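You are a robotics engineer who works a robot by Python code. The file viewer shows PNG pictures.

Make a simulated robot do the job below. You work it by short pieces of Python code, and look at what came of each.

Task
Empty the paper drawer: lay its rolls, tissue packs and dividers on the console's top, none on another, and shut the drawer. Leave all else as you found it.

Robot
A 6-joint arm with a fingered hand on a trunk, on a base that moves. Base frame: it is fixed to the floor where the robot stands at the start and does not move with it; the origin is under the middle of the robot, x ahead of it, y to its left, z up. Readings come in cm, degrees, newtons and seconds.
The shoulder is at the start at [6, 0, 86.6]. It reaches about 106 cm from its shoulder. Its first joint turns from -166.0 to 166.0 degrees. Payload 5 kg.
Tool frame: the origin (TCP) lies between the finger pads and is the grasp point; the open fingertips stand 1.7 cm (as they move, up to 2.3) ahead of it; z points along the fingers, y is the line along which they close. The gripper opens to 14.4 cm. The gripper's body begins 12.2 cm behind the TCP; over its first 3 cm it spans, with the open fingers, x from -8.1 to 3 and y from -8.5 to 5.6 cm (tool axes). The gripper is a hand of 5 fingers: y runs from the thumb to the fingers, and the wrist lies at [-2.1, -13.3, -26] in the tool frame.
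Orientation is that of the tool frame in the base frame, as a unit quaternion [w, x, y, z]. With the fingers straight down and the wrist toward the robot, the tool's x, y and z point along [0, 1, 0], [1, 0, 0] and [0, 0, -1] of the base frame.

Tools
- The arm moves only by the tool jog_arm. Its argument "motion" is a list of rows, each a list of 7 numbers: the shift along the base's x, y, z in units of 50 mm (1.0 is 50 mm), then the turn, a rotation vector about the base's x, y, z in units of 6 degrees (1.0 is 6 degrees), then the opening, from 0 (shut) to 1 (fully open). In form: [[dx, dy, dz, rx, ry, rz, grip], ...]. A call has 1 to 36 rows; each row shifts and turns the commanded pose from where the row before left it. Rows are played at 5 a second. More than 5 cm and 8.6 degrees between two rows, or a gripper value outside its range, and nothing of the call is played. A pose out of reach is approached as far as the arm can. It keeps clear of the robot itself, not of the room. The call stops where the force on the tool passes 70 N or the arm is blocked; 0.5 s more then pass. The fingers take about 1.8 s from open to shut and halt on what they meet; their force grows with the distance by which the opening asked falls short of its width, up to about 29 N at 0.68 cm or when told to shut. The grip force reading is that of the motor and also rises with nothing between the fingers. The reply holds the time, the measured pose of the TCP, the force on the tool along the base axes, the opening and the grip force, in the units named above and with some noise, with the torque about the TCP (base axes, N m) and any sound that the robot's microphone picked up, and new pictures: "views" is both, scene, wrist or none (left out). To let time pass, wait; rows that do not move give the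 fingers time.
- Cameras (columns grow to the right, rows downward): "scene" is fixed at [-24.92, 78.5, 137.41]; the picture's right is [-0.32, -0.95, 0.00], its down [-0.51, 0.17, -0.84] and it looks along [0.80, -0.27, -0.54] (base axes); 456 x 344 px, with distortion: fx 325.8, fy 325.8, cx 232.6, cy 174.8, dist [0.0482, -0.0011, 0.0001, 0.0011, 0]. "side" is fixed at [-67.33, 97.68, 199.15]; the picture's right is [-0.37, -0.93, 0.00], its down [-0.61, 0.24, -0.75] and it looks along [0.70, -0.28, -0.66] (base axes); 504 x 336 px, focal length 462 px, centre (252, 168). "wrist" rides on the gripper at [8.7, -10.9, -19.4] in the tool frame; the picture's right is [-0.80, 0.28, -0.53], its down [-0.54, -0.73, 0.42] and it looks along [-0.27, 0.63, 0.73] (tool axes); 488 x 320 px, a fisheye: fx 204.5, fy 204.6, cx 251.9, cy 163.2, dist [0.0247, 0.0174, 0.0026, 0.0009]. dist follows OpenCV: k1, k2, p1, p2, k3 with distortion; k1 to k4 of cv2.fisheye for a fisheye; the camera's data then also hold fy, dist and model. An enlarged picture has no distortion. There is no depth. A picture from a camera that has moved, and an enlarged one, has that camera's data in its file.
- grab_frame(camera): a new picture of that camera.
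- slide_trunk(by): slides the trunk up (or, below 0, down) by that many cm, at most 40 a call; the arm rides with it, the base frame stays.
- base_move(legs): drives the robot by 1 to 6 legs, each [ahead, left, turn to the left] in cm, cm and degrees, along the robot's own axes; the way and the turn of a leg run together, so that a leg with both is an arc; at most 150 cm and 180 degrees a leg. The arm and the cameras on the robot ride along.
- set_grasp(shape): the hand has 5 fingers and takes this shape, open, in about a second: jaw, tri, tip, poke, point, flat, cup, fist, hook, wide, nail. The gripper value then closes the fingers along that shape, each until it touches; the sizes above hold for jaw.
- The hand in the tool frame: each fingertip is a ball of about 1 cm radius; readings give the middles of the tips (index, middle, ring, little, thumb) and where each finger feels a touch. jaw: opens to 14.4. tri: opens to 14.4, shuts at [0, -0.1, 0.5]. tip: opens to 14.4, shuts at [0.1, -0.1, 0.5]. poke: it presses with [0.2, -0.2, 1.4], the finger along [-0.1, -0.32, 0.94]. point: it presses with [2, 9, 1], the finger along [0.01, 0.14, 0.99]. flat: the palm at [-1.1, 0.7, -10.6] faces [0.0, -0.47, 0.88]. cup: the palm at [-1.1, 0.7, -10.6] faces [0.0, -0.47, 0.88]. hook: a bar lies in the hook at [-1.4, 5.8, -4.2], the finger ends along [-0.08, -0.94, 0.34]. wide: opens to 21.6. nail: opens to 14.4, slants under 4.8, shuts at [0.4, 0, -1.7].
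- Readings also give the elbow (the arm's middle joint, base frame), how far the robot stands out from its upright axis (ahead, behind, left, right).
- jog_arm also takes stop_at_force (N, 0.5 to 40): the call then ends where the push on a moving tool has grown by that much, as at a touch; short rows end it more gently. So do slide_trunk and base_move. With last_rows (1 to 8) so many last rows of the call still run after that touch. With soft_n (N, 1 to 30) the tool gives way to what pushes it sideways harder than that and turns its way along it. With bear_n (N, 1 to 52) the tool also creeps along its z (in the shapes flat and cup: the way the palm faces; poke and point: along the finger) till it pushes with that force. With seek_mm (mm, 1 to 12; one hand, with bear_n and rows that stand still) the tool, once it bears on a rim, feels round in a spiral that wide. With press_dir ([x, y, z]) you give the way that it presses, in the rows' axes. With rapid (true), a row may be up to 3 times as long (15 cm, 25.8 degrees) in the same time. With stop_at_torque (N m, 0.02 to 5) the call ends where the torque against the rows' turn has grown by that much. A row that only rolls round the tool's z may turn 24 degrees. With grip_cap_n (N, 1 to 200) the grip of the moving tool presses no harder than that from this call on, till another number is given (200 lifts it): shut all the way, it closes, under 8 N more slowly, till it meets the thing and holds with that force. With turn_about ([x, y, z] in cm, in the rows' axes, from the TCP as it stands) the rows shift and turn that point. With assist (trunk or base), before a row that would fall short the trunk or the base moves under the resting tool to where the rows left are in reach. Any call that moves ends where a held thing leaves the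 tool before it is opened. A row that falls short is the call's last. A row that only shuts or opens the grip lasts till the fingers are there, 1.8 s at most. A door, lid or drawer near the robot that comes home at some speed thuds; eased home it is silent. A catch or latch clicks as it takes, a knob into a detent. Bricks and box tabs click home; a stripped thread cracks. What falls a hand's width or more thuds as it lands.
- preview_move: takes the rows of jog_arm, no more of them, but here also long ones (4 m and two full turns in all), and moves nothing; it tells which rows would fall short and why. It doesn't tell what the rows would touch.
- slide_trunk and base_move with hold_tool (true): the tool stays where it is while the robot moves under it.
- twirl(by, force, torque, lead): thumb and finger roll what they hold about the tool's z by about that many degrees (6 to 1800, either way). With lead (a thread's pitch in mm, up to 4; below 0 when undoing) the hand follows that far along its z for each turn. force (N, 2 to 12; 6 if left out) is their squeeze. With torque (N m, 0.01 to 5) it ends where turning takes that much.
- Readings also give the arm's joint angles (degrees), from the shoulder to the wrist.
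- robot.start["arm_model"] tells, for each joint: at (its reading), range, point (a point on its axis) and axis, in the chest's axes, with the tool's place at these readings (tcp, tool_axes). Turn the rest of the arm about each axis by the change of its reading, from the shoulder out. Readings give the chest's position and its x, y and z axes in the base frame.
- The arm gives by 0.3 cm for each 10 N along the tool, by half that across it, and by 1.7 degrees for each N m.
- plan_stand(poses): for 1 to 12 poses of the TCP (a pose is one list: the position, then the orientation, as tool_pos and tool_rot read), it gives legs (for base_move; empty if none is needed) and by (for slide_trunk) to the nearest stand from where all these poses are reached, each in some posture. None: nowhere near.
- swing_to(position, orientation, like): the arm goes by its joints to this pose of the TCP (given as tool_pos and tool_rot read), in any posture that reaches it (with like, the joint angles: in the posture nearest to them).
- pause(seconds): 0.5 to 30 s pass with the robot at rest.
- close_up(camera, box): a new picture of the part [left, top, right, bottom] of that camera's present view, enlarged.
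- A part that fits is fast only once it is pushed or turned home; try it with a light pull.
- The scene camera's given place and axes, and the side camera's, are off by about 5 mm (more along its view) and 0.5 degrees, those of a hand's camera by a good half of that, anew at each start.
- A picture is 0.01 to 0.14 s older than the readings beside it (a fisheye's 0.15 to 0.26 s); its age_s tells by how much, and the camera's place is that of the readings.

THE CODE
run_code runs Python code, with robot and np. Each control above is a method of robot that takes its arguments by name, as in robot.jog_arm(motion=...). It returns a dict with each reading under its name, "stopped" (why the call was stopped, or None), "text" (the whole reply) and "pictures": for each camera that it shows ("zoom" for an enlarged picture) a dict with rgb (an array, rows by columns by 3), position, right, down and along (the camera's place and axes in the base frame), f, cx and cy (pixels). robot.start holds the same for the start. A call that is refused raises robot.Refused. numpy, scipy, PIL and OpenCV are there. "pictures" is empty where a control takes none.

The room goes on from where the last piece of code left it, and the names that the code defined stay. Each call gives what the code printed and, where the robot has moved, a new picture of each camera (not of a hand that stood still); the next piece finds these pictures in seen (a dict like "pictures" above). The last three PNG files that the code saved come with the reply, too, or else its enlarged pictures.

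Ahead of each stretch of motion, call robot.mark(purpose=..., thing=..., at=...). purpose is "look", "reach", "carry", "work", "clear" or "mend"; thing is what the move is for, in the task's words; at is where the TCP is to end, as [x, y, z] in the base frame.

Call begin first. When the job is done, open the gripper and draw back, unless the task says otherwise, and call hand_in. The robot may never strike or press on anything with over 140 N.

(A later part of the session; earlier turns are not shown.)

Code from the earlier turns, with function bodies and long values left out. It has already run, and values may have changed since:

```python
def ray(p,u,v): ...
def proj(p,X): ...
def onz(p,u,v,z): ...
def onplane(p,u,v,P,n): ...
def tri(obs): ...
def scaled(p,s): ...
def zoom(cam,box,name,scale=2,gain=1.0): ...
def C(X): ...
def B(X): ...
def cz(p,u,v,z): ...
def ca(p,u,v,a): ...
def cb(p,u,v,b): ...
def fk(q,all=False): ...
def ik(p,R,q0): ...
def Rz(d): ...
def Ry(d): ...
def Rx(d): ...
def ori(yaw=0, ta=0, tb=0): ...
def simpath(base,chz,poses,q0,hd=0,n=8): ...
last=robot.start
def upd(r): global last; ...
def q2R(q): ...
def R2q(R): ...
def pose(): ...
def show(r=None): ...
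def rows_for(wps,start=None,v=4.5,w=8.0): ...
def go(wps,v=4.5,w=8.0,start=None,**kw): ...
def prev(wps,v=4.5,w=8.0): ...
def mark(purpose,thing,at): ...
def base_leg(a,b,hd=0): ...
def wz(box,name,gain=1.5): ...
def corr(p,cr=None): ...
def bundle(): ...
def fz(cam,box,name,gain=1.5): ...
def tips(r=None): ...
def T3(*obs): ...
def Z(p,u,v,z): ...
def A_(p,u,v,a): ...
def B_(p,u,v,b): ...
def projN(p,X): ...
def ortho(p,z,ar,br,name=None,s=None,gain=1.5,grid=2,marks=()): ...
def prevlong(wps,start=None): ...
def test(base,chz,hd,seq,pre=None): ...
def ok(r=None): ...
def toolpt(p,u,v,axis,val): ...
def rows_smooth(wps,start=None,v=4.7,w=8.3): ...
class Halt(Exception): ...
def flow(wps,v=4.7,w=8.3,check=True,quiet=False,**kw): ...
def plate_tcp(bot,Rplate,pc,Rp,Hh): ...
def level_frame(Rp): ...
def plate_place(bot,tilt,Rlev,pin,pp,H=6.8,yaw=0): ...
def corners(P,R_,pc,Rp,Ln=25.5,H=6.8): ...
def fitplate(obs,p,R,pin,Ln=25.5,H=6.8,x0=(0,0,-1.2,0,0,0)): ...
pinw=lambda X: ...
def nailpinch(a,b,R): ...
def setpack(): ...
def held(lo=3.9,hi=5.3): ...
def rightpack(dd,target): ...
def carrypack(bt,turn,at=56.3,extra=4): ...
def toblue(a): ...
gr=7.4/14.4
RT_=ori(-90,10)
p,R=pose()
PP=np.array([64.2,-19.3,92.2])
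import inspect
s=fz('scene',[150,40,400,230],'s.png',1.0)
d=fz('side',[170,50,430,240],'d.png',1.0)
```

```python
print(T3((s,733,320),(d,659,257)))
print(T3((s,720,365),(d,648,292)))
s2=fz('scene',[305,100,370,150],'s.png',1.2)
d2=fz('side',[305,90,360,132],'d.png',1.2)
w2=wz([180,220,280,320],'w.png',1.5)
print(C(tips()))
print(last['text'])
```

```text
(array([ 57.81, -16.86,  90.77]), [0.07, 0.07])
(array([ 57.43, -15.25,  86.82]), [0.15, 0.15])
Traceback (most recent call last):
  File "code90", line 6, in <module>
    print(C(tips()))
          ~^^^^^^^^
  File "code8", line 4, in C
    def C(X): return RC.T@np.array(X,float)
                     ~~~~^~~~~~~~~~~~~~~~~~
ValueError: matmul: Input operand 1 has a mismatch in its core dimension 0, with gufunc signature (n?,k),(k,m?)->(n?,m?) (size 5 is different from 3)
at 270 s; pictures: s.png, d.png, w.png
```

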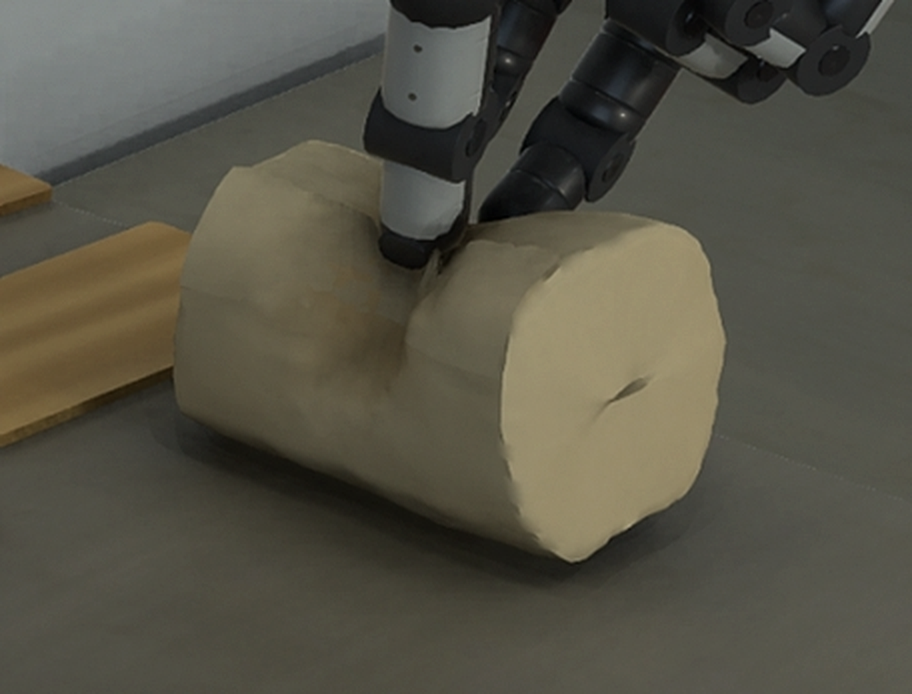

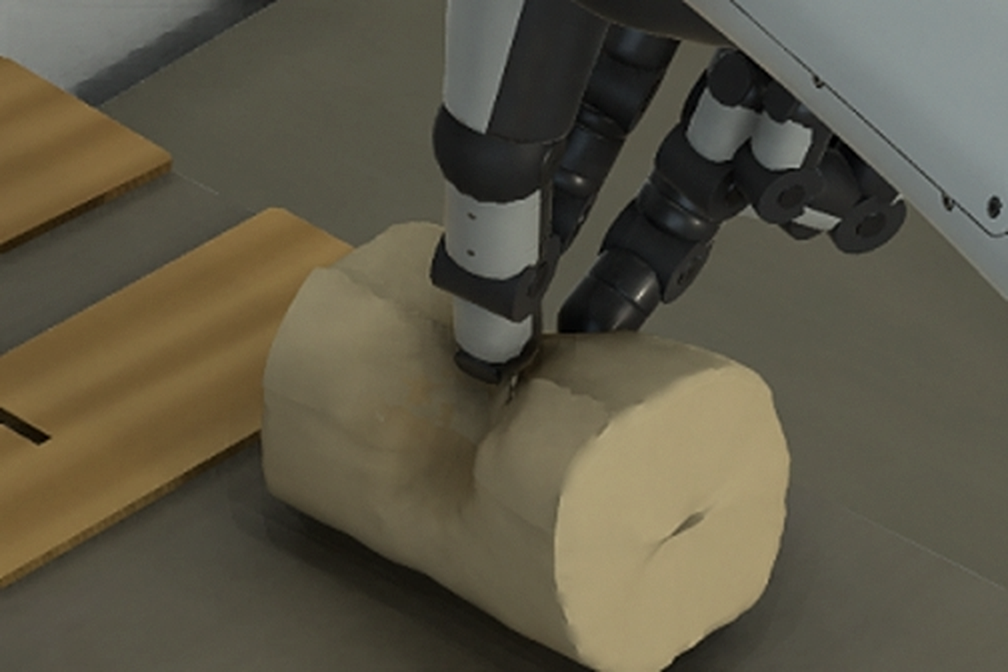

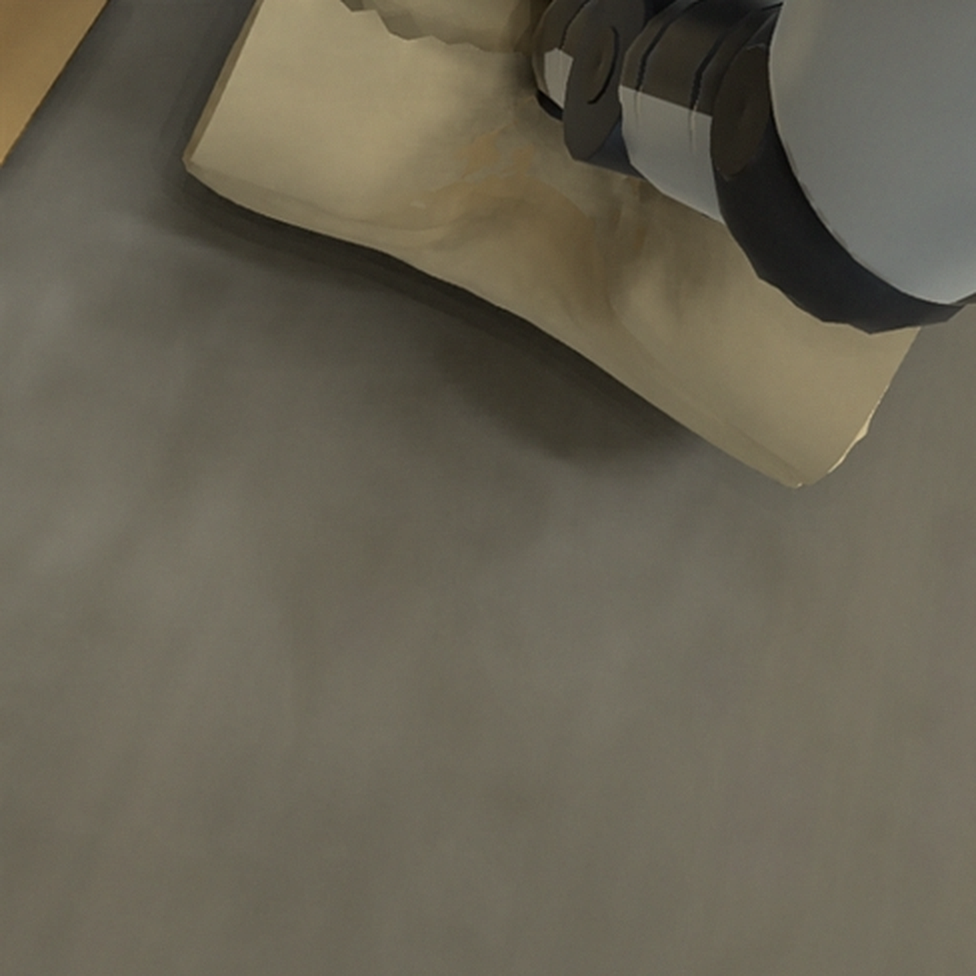

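```python
mark('carry','roll',(64.2,-20.6,92.8))
r=go([((64.2,-20.6,93.4),RT_,0,1.0),((64.2,-20.6,92.8),RT_,0,0.5)],stop_at_force=2.5)
show()
p,R=pose()
mark('clear','roll',(p[0]-1,p[1]+1.5,100))
r=go([(p+np.array([0,0.3,0]),RT_,2.5/14.4,0.3),(p+np.array([0,0.8,0.2]),RT_,5/14.4,0.3),(p+np.array([0,1.5,0.6]),RT_,gr,0.4),(p+np.array([-0.3,1.6,3]),RT_,gr,1.2),(p+np.array([-1,1.6,7]),RT_,gr,3)])
show()
s=fz('scene',[270,70,400,170],'s.png',1.2)
d=fz('side',[270,150,430,260],'d.png',1.2)
w=wz([0,0,488,320],'w.png',1.2)
```

```text
t 272.0 stopped stopped in row 4: the force on the tool changed by as much as was asked; the commanded pose now lies on the row's line, as far along as the tool got | tcp [ 64.13 -20.6   93.4 ] y [-0. -1. -0.] z [ 0.18  0.   -0.98] | F [-1.02 -0.11  3.5 ] T [ 0.13 -0.    0.04] | w 0.1 gf 8.3
   q [22.6, 53.9, 0.0, 36.6, -55.7, 80.7, 54.6] chest [-15.19  20.41  97.61]
   > joints allow a turn about the tool's z of: [0.0, -110.0]
   > stopped in row 4: the force on the tool changed by as much as was asked; the commanded pose now lies on the row's line, as far along as the tool got
t 272.0 stopped stopped in row 4: the force on the tool changed by as much as was asked; the commanded pose now lies on the row's line, as far along as the tool got | tcp [ 64.13 -20.6   93.4 ] y [-0. -1. -0.] z [ 0.18  0.   -0.98] | F [-1.02 -0.11  3.5 ] T [ 0.13 -0.    0.04] | w 0.1 gf 8.3
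   q [22.6, 53.9, 0.0, 36.6, -55.7, 80.7, 54.6] chest [-15.19  20.41  97.61]
   > joints allow a turn about the tool's z of: [0.0, -110.0]
   > stopped in row 4: the force on the tool changed by as much as was asked; the commanded pose now lies on the row's line, as far along as the tool got
t 274.8 stopped None | tcp [ 63.13 -19.12 100.24] y [-0. -1.  0.] z [ 0.16 -0.   -0.99] | F [ 0.37 -0.16 -0.2 ] T [ 0.01 -0.   -0.01] | w 7.54 gf 0.1
   q [21.7, 53.5, 0.0, 27.6, -59.1, 92.4, 45.3] chest [-15.16  20.4   97.6 ]
   > joints allow a turn about the tool's z of: [0.0, -100.0]
t 274.8 stopped None | tcp [ 63.13 -19.12 100.24] y [-0. -1.  0.] z [ 0.16 -0.   -0.99] | F [ 0.37 -0.16 -0.2 ] T [ 0.01 -0.   -0.01] | w 7.54 gf 0.1
   q [21.7, 53.5, 0.0, 27.6, -59.1, 92.4, 45.3] chest [-15.16  20.4   97.6 ]
   > joints allow a turn about the tool's z of: [0.0, -100.0]
at 276 s; pictures: scene, wrist, side, s.png, d.png, w.png
```

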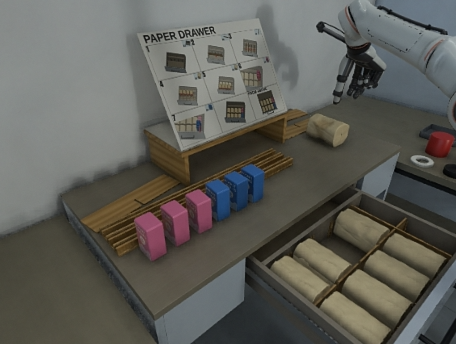

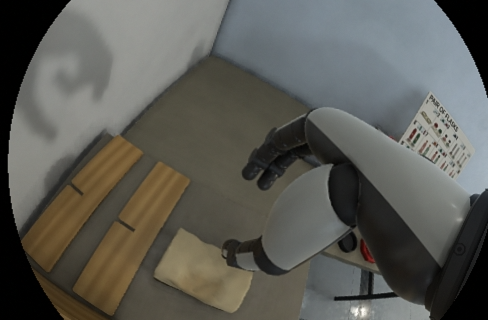

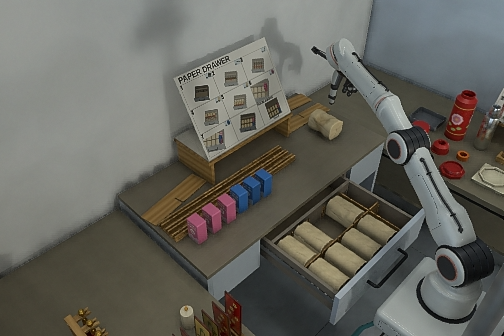

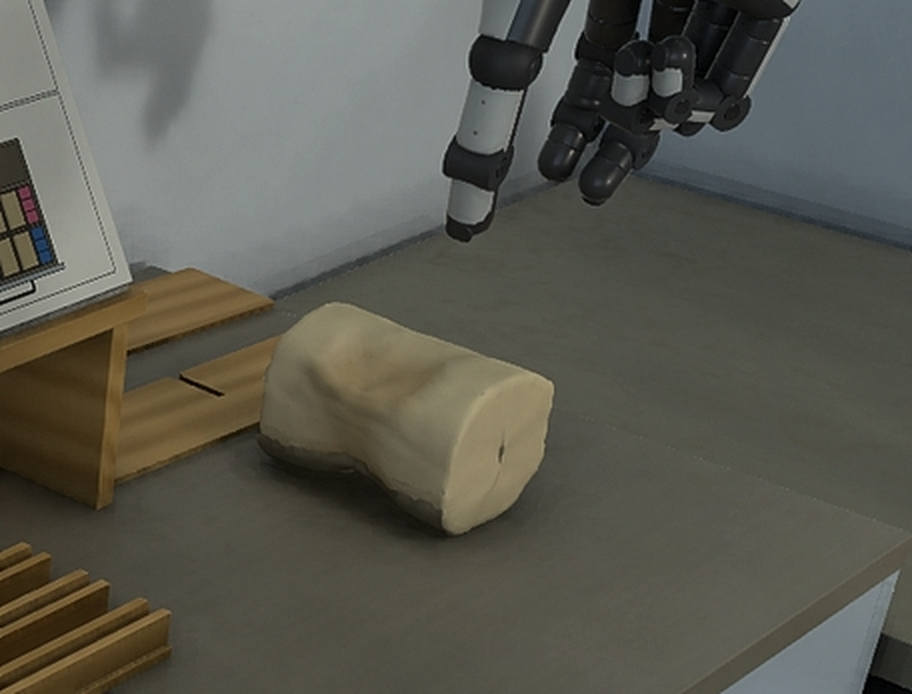

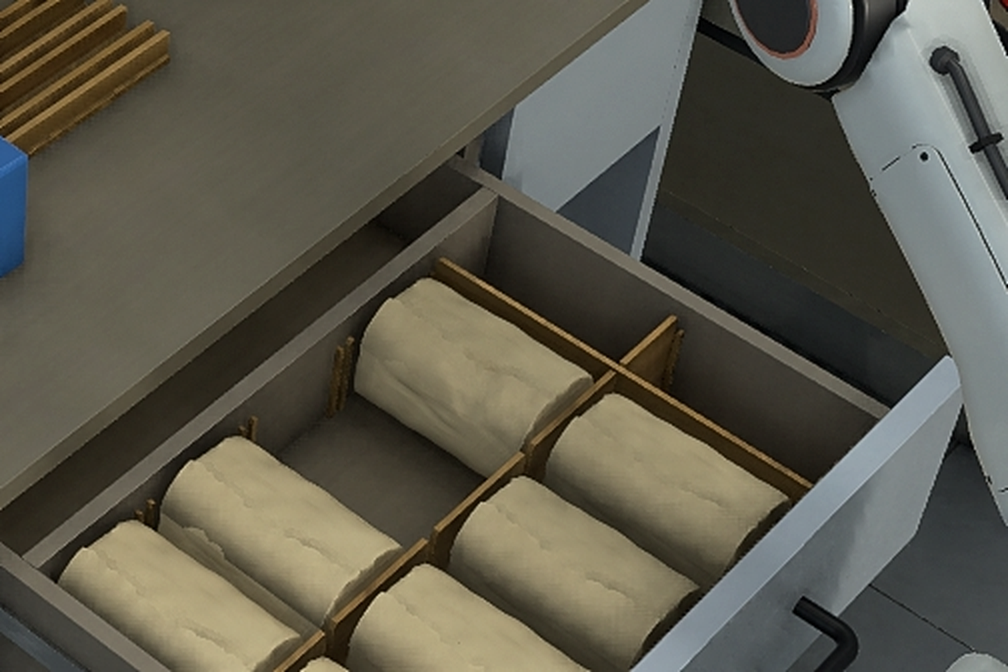

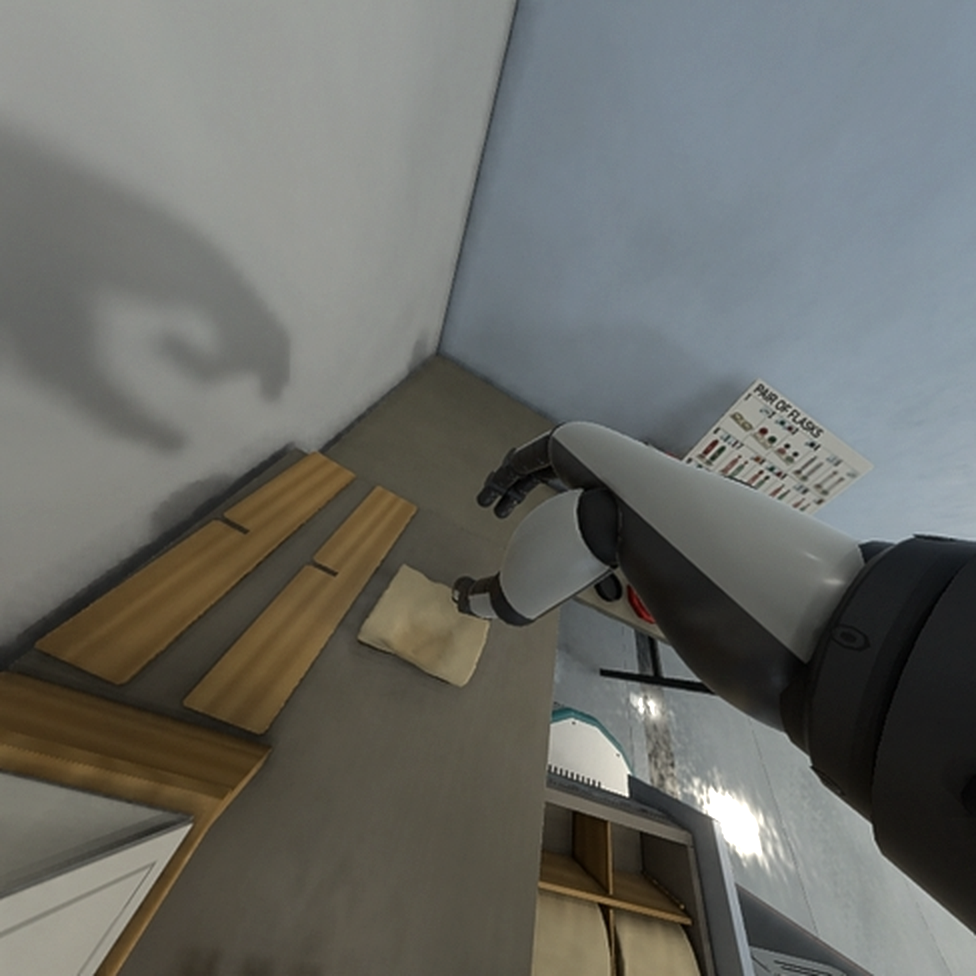

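```python
import time
time.sleep(1.5)
s2=fz('scene',[295,100,360,150],'s.png',1.2)
d2=fz('side',[298,100,353,142],'d.png',1.2)
w2=wz([160,230,260,320],'w.png',1.5)
```

```text
at 277 s; pictures: s.png, d.png, w.png
```

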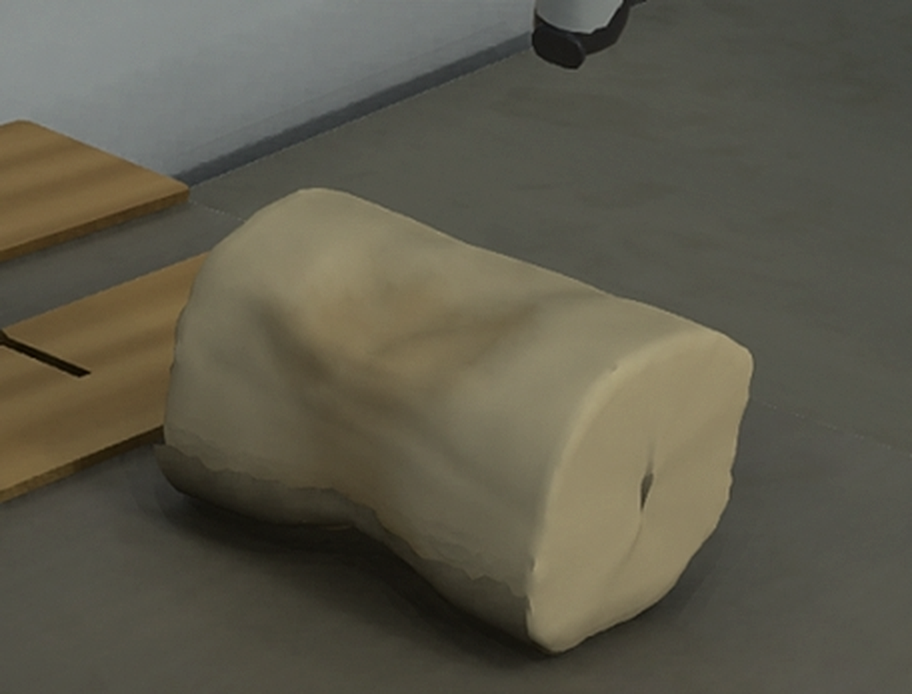

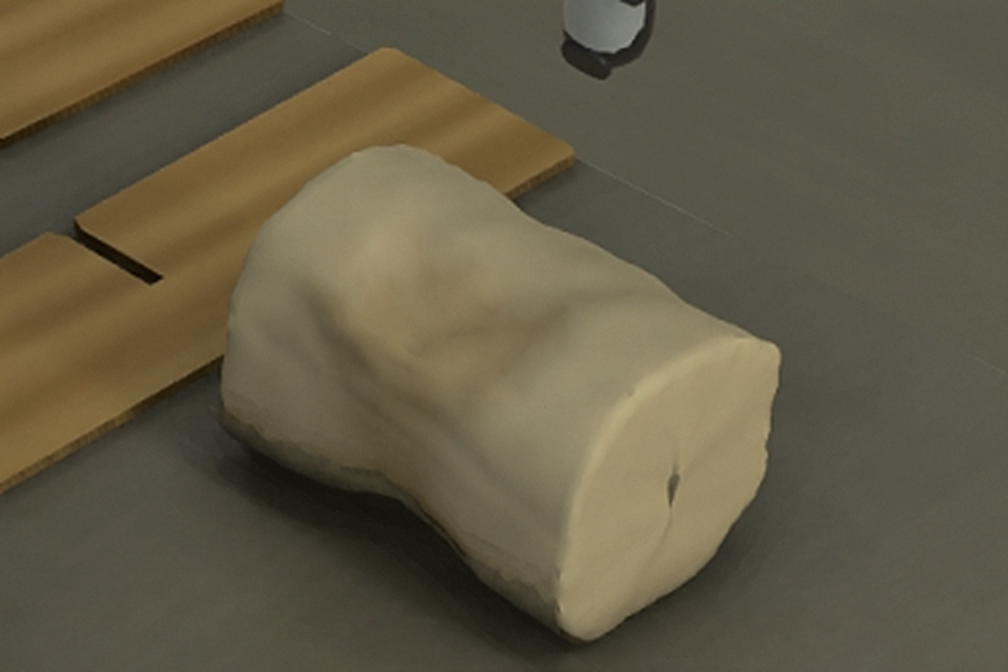

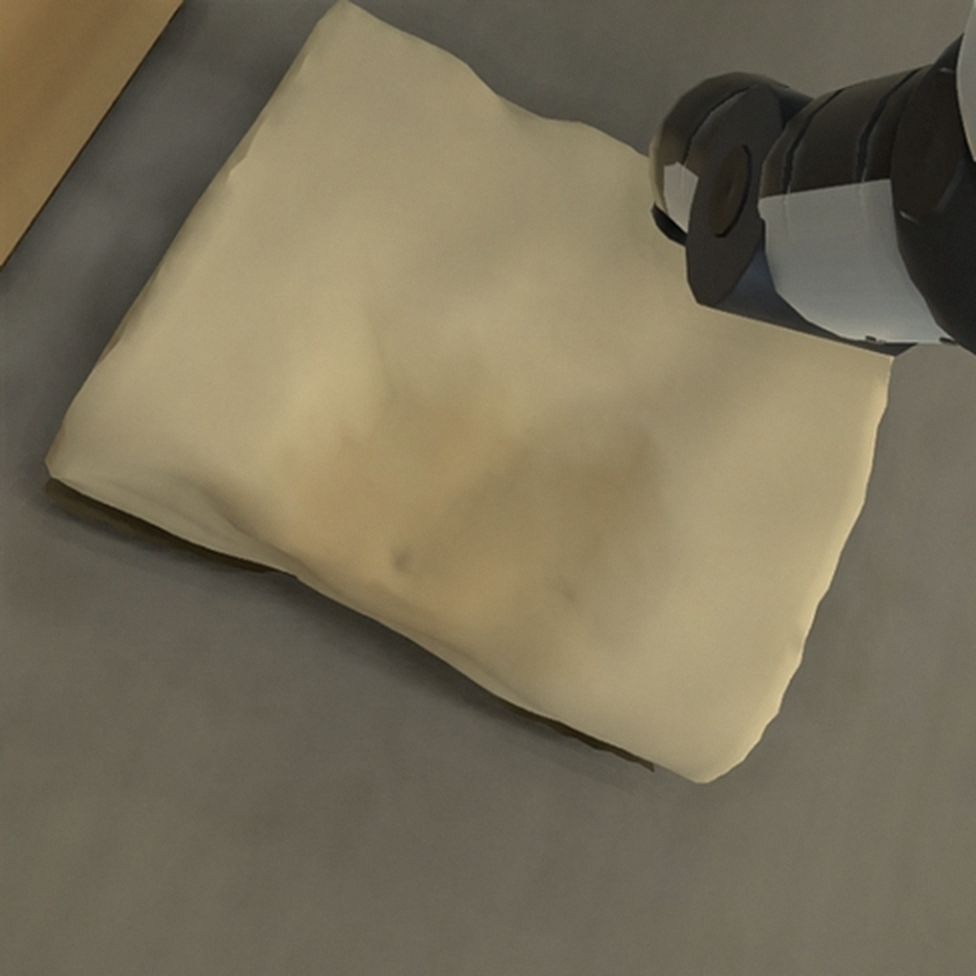

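```python
print(T3((s2,647,490),(d2,674,490)))
print(T3((s2,752,358),(d2,779,350)))
print(T3((s2,156,445),(d2,217,408),(w2,45,485)))
print(T3((s2,527,600),(d2,557,603),(w2,652,770)))
d=fz('side',[265,180,415,305],'d.png',1.2)
o=ortho(d,80.0,(10,44),(-3,45),'o.png',grid=2)
s=fz('scene',[260,195,456,344],'s.png',1.2)
```

```text
(array([ 57.5 , -11.54,  89.74]), [0.02, 0.02])
(array([ 57.51, -15.37,  92.04]), [0.02, 0.02])
(array([69.25, -8.15, 87.91]), [0.06, 0.07, 0.01])
(array([57.83, -7.52, 88.11]), [0.08, 0.09, 0.02])
at 277 s; pictures: d.png, o.png, s.png
```

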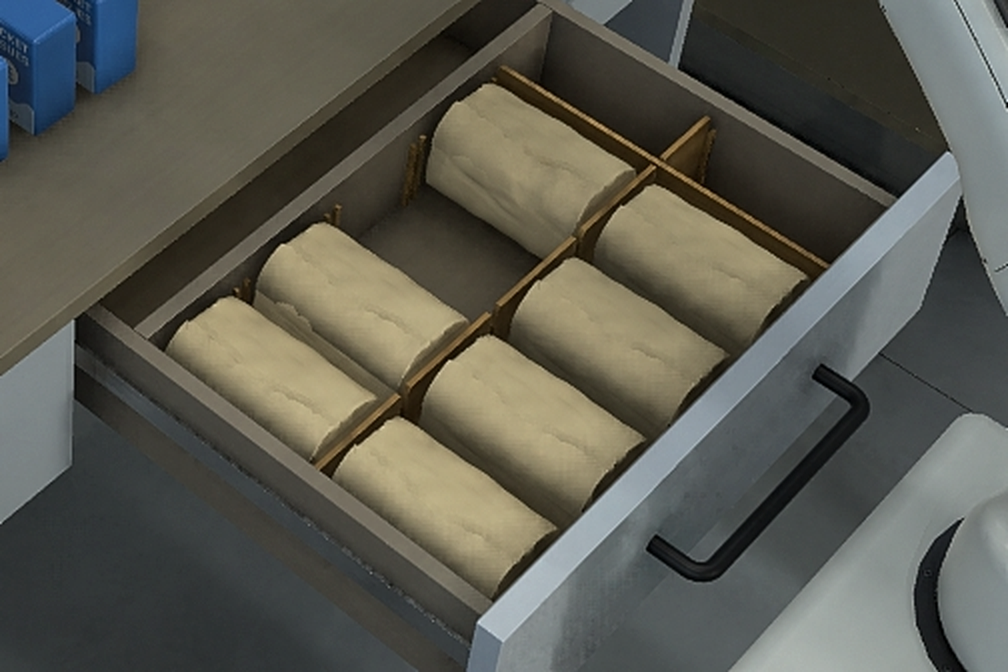

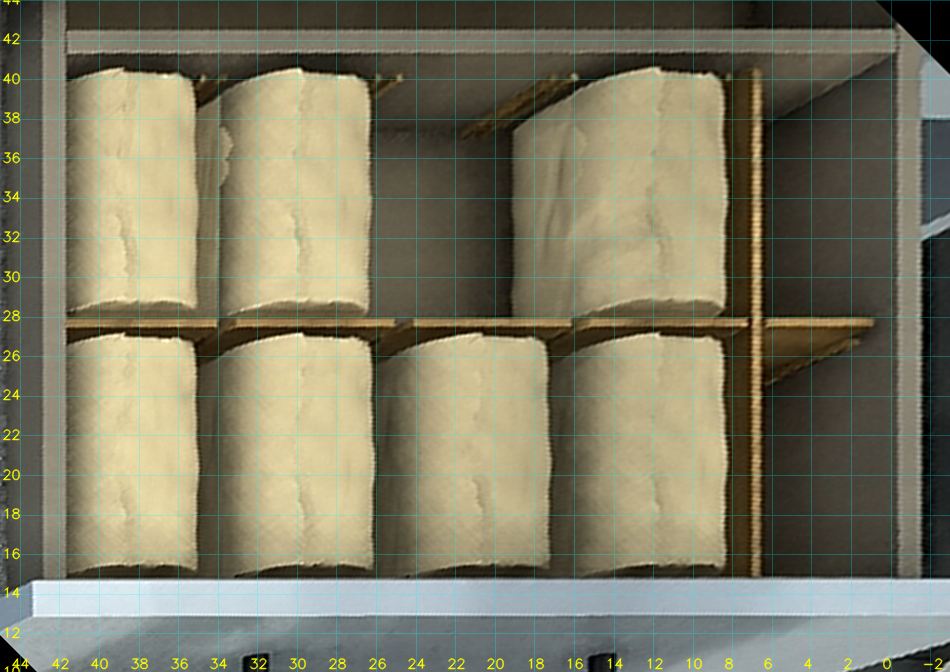

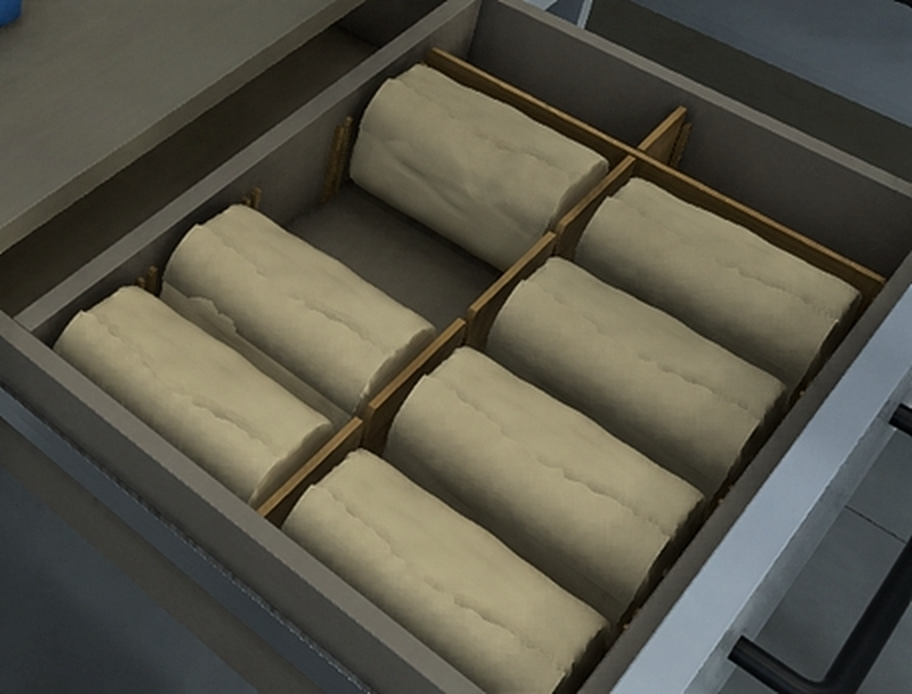

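```python
print(last['text'])
p,R=pose()
for t in tips(): print(np.round(R.T@(C(t)-p),1))
d=fz('side',[330,100,504,336],'d.png',1.5)
for ta,tb in [(10,18),(18,18),(15,12)]:
    Rr=ori(-90,ta,tb)
    print(ta,tb,np.round(Rr[:,2],2),np.round(Rr[:,1],2),np.round(Rr[:,0],2))
    print(prevlong([((63.6,-21.7,91.2),Rr,gr)]))
```

```text
clock: 274.8
tool_pos: [65.56, 7.3, 100.24]
tool_rot: [-0.016, 0.976, 0.199, 0.081]
force: [0.4, 0.0, -0.2]
torque: [0.01, 0.0, -0.01]
gripper_width: 7.54
grasp_force: 0.1
shape: tri
fingertips: [[1.22, 4.66, 0.62], [-1.29, 4.77, 0.64], [-3.5, -1.06, -7.8], [-5.02, -1.08, -8.81], [0.04, -4.91, 0.44]]
joint angles: [21.7, 53.5, 0.0, 27.6, -59.1, 92.4, 45.3]
elbow: [14.08, 16.0, 115.19]
joints allow a turn about the tool's z of: [0.0, -100.0]
trunk travel left (down, up): [-38.5, 20.5]
robot x, y, heading: [-22.24, 12.6, 23.4]
stands out: [85.2, 31.9, 31.9, 49.0]
chest position: [-21.97, 12.78, 97.6]
chest axes: [[0.9191, 0.394, -0.0017], [-0.394, 0.9191, 0.0005], [0.0018, 0.0002, 1.0]]
[1.2 4.7 0.6]
[-1.3  4.8  0.6]
[-3.5 -1.1 -7.8]
[-5.  -1.1 -8.8]
[ 0.  -4.9  0.4]
10 18 [ 0.17  0.3  -0.94] [ 0.   -0.95 -0.31] [ 0.98 -0.05  0.17]
(1, 'would fall short: row 1 (row 1: the arm is stretched; short by 5.2 cm and 10.0 degrees; the last pose is in reach with the trunk moved by 10.0 cm; with assist the robot looks for a place from which the rows are in reach)')
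18 18 [ 0.31  0.29 -0.9 ] [ 0.   -0.95 -0.31] [ 0.95 -0.1   0.29]
(1, 'every row is in reach')
15 12 [ 0.26  0.2  -0.94] [ 0.   -0.98 -0.21] [ 0.97 -0.05  0.25]
(1, 'every row is in reach')
at 277 s; pictures: scene, wrist, side, d.png
```

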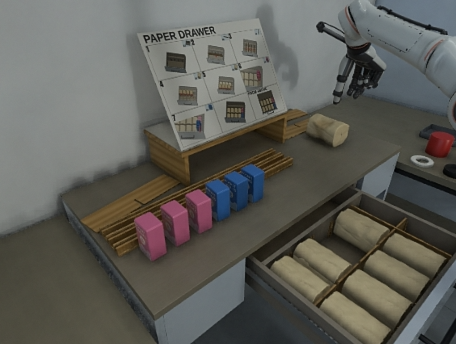

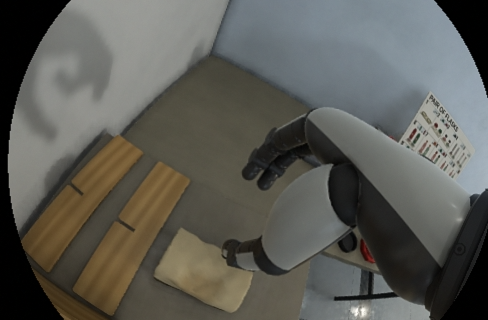

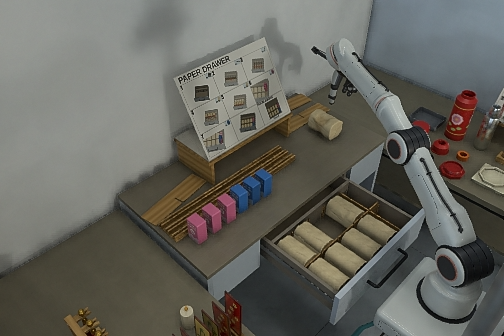

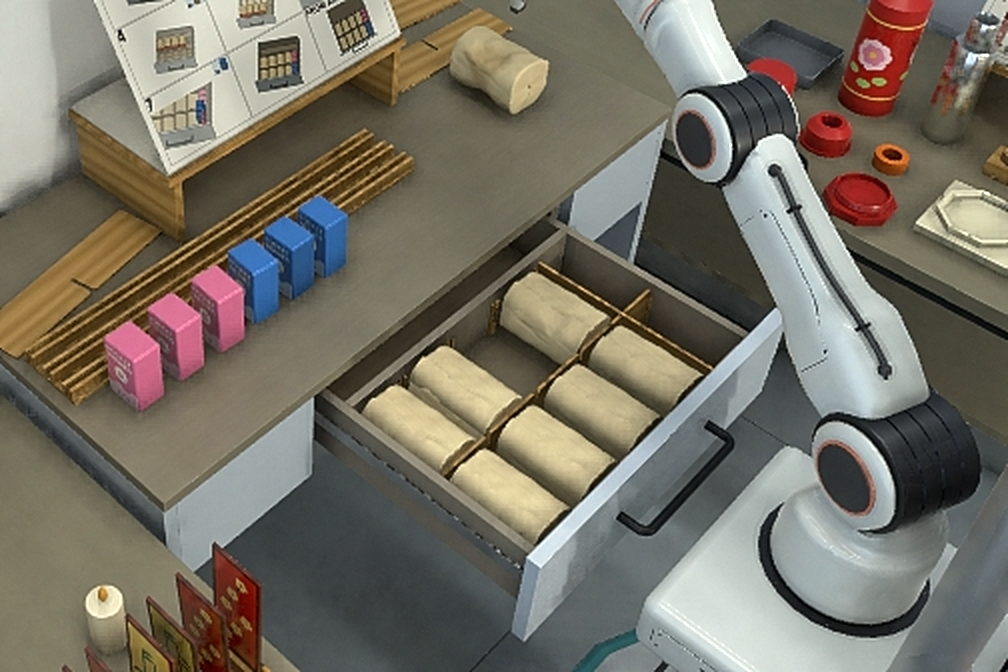

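```python
def g_(w): return w/14.4
def tcp_for(tip,Rr,side,wd):
    # side -1 thumb, +1 fingers
    return np.array(tip,float)-Rr@np.array([0,side*(wd/2+1.05),0.5])
Rr=ori(-90,16,15)
PG=tcp_for((34.5,33.2,78.6),Rr,-1,8.8); print(PG)
mark('reach','roll',PG)
r=flow([((42,15,94),Rr,g_(8.8)),(PG+np.array([0,0,9]),Rr,g_(8.8)),(PG+np.array([0,0,3.2]),Rr,g_(8.8),3)])
w=wz([130,140,330,320],'w.png',1.3)
d=fz('side',[275,190,355,255],'d.png',1.3)
s=fz('scene',[275,215,385,300],'s.png',1.3)
p,R=pose()
for t in tips(): print(np.round(C(t),1))
```

```text
[34.36 27.81 77.65]
t 281.0 stopped None | tcp [34.25 27.96 80.8 ] y [ 0.   -0.97 -0.26] z [ 0.28  0.25 -0.93] | F [0.43 0.25 0.2 ] T [-0.    0.02  0.  ] | w 8.7 gf 0.0
   q [-22.2, 0.4, 0.0, 132.6, -50.7, 57.2, 128.4] chest [-15.13  20.51  97.69]
   > joints allow a turn about the tool's z of: [150.0, -30.0]
[35.7 22.8 79.1]
[33.2 23.  78.6]
[28.7 27.3 87.4]
[27.  27.2 87.9]
[34.4 33.4 81.8]
at 281 s; pictures: scene, wrist, side, w.png, d.png, s.png
```

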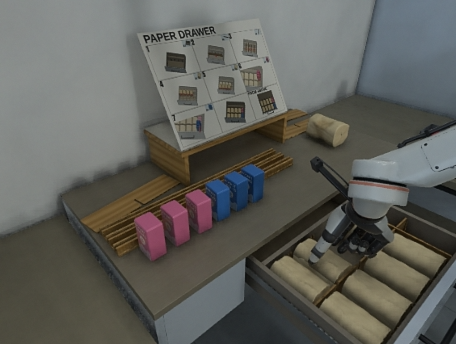

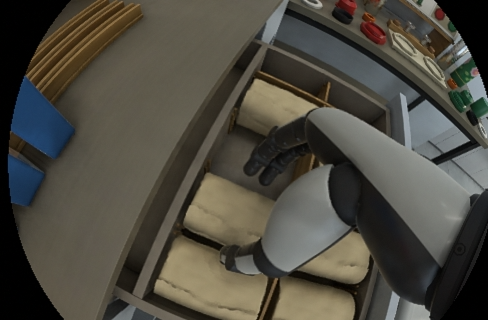

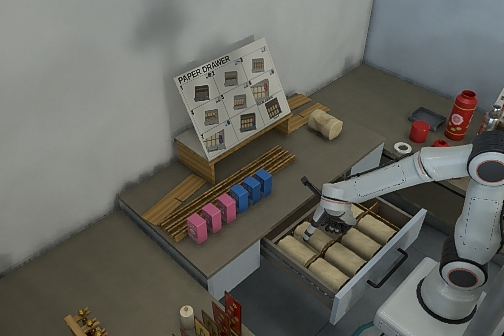

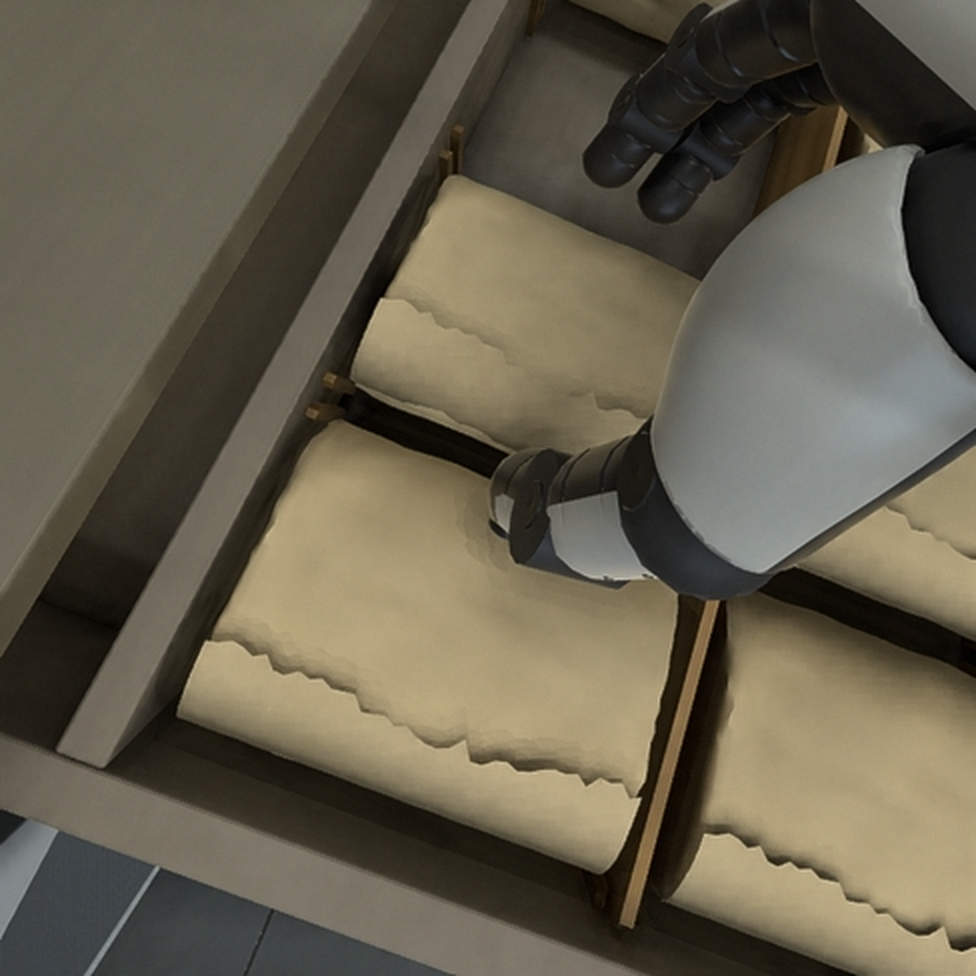

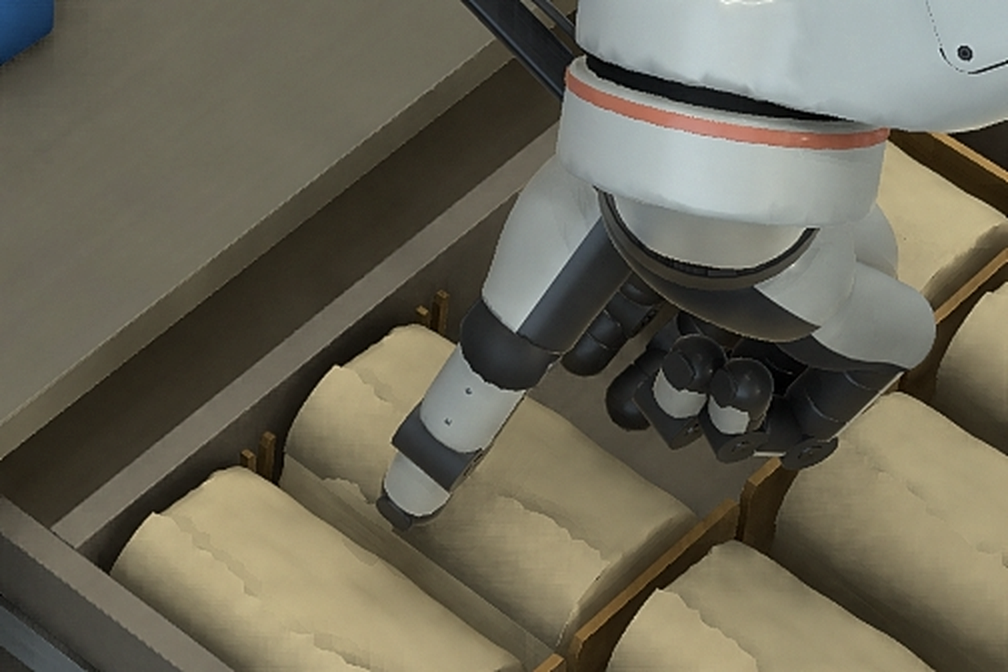

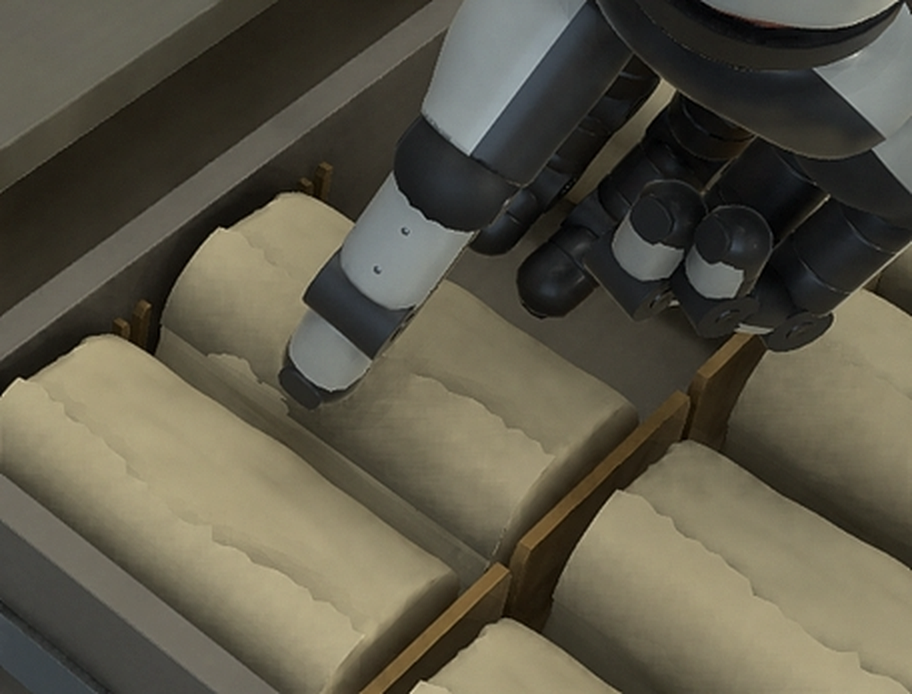

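```python
p,R=pose()
for o in [((d,815,455),(s,803,330)),((d,745,446),(s,735,315)),((d,683,435),(s,655,303))]:
    X,e=T3(*o); print(X,e,np.round(R.T@(X-p),1))
```

```text
[25.26 24.87 84.06] [0.05, 0.05] [-7.5  2.1 -6.3]
[26.13 27.68 85.98] [0.02, 0.02] [-6.4 -1.1 -7.1]
[27.97 28.29 85.45] [0.05, 0.05] [-4.8 -1.5 -6. ]
at 281 s; pictures: none, as the robot has not moved
```

```python
Rr=ori(-90,7,14)
PG=tcp_for((34.5,33.15,78.6),Rr,-1,8.7); print(PG)
print(prevlong([((63.7,-21.6,91.2),ori(-90,14,12),gr)]))
mark('reach','roll',PG)
r=go([(PG+np.array([0,0,1.5]),Rr,g_(8.8),0.9),(PG,Rr,g_(8.8),0.6)],stop_at_force=5)
p,R=pose()
r=go([(p,Rr,g_(5.6)),(p,Rr,g_(5.6)),(p,Rr,g_(5.6))],grip_cap_n=4)
print([l for l in last['text'].split('\n') if 'touch' in l or 'fingertips' in l])
w=wz([130,140,330,320],'w.png',1.3)
d=fz('side',[275,190,355,255],'d.png',1.3)
s=fz('scene',[275,215,385,300],'s.png',1.3)
```

```text
[34.44 27.79 77.78]
(2, 'every row is in reach')
t 282.7 stopped None | tcp [34.45 27.71 77.87] y [-0.   -0.97 -0.24] z [ 0.12  0.24 -0.96] | F [-1.23 -0.34  1.  ] T [ 0.03 -0.01 -0.02] | w 8.73 gf 0.2
   q [-20.1, 8.2, 0.0, 126.6, -47.2, 61.0, 117.5] chest [-15.12  20.52  97.69]
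   > joints allow a turn about the tool's z of: [140.0, -50.0]
t 283.8 stopped None | tcp [34.54 27.71 77.86] y [-0.   -0.97 -0.25] z [ 0.12  0.24 -0.96] | F [-0.93 -0.91  1.4 ] T [ 0.03 -0.01  0.  ] | w 6.16 gf 4.2
   q [-19.8, 8.4, 0.0, 126.3, -46.6, 61.1, 116.7] chest [-15.12  20.52  97.69]
   > mean force: [0.09, 0.49, 1.19]
   > joints allow a turn about the tool's z of: [140.0, -50.0]
['fingertips: [[1.29, 3.78, 0.68], [-1.2, 3.91, 0.49], [-3.51, -1.06, -8.1], [-5.06, -1.12, -9.08], [-0.07, -4.52, 0.36]]']
at 284 s; pictures: scene, wrist, side, w.png, d.png, s.png
```

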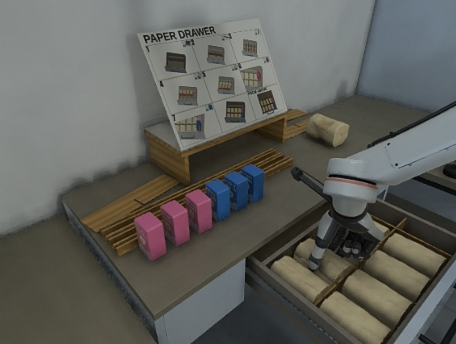

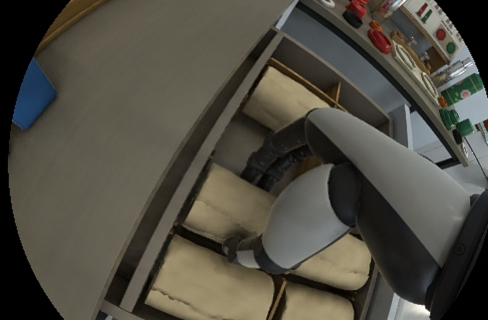

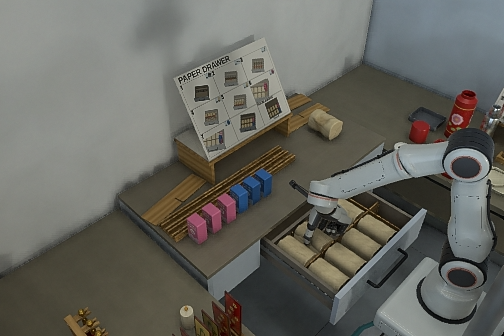

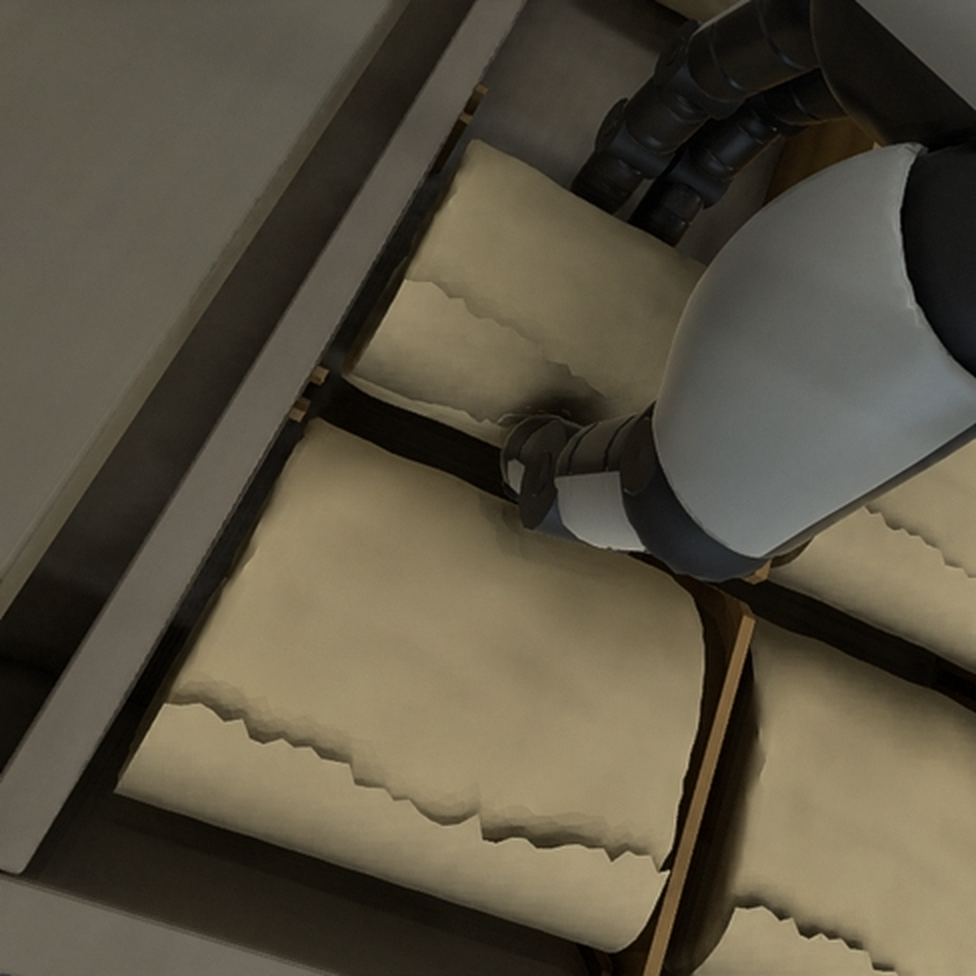

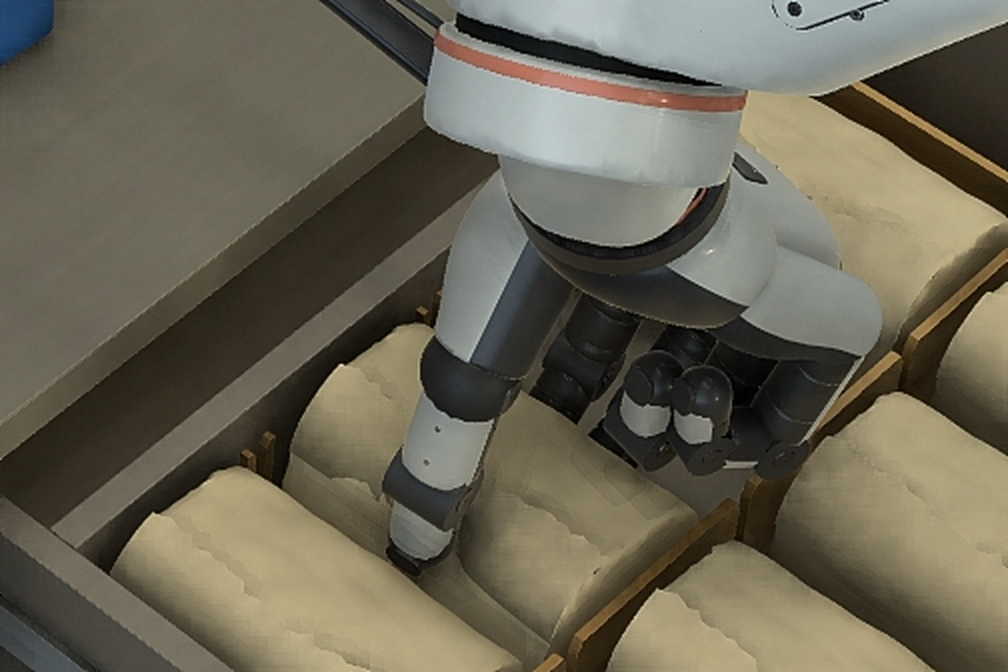

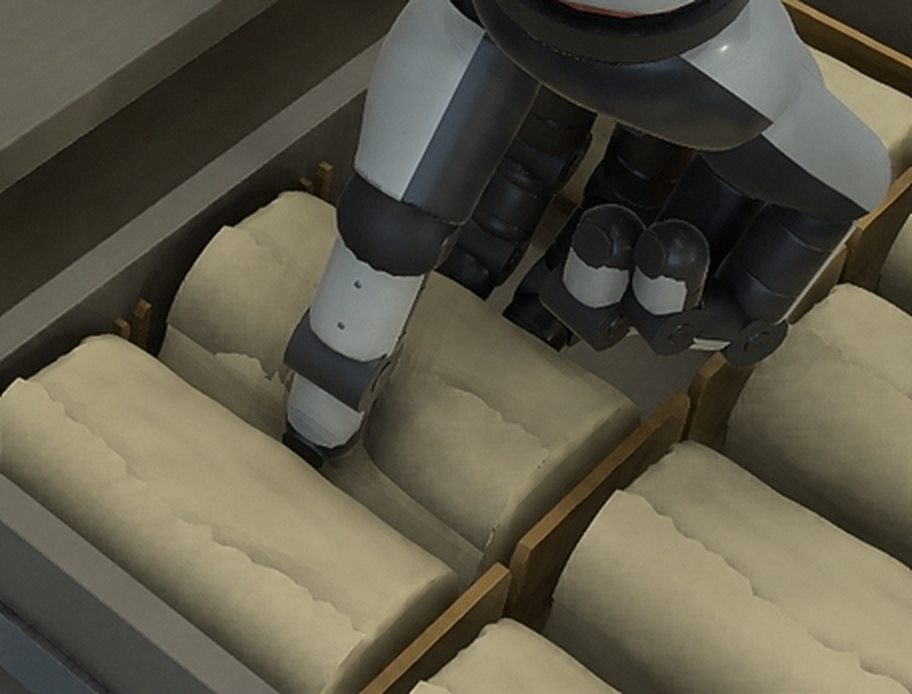

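```python
p,R=pose()
Rp_=ori(-90,14,12)
gh=g_(5.6)
mark('carry','roll',(63.7,-21.6,91.4))
r=flow([(p+np.array([0,-0.4,2]),Rr,gh,1.2),(p+np.array([0,-1,9]),Rr,gh,3),((35,22,95),Rr,gh),((46,-6,98.5),Rp_,gh),((55,-20.5,98.5),Rp_,gh),((63.0,-21.6,97),Rp_,gh,3.5),((63.7,-21.6,93.2),Rp_,gh,2)])
w=wz([130,140,330,320],'w.png',1.3)
d2=fz('side',[298,95,363,145],'d.png',1.2)
s2=fz('scene',[295,95,375,155],'s.png',1.2)
```

```text
t 290.3 stopped None | tcp [ 63.6  -21.6   93.12] y [ 0.   -0.98 -0.21] z [ 0.24  0.2  -0.95] | F [-0.56 -0.3  -1.7 ] T [-0.03  0.01  0.02] | w 5.67 gf 4.1
   q [28.0, 58.6, 0.0, 26.3, -42.6, 86.5, 44.6] chest [-14.95  20.36  97.56]
   > joints allow a turn about the tool's z of: [0.0, -100.0]
at 291 s; pictures: scene, wrist, side, w.png, d.png, s.png
```

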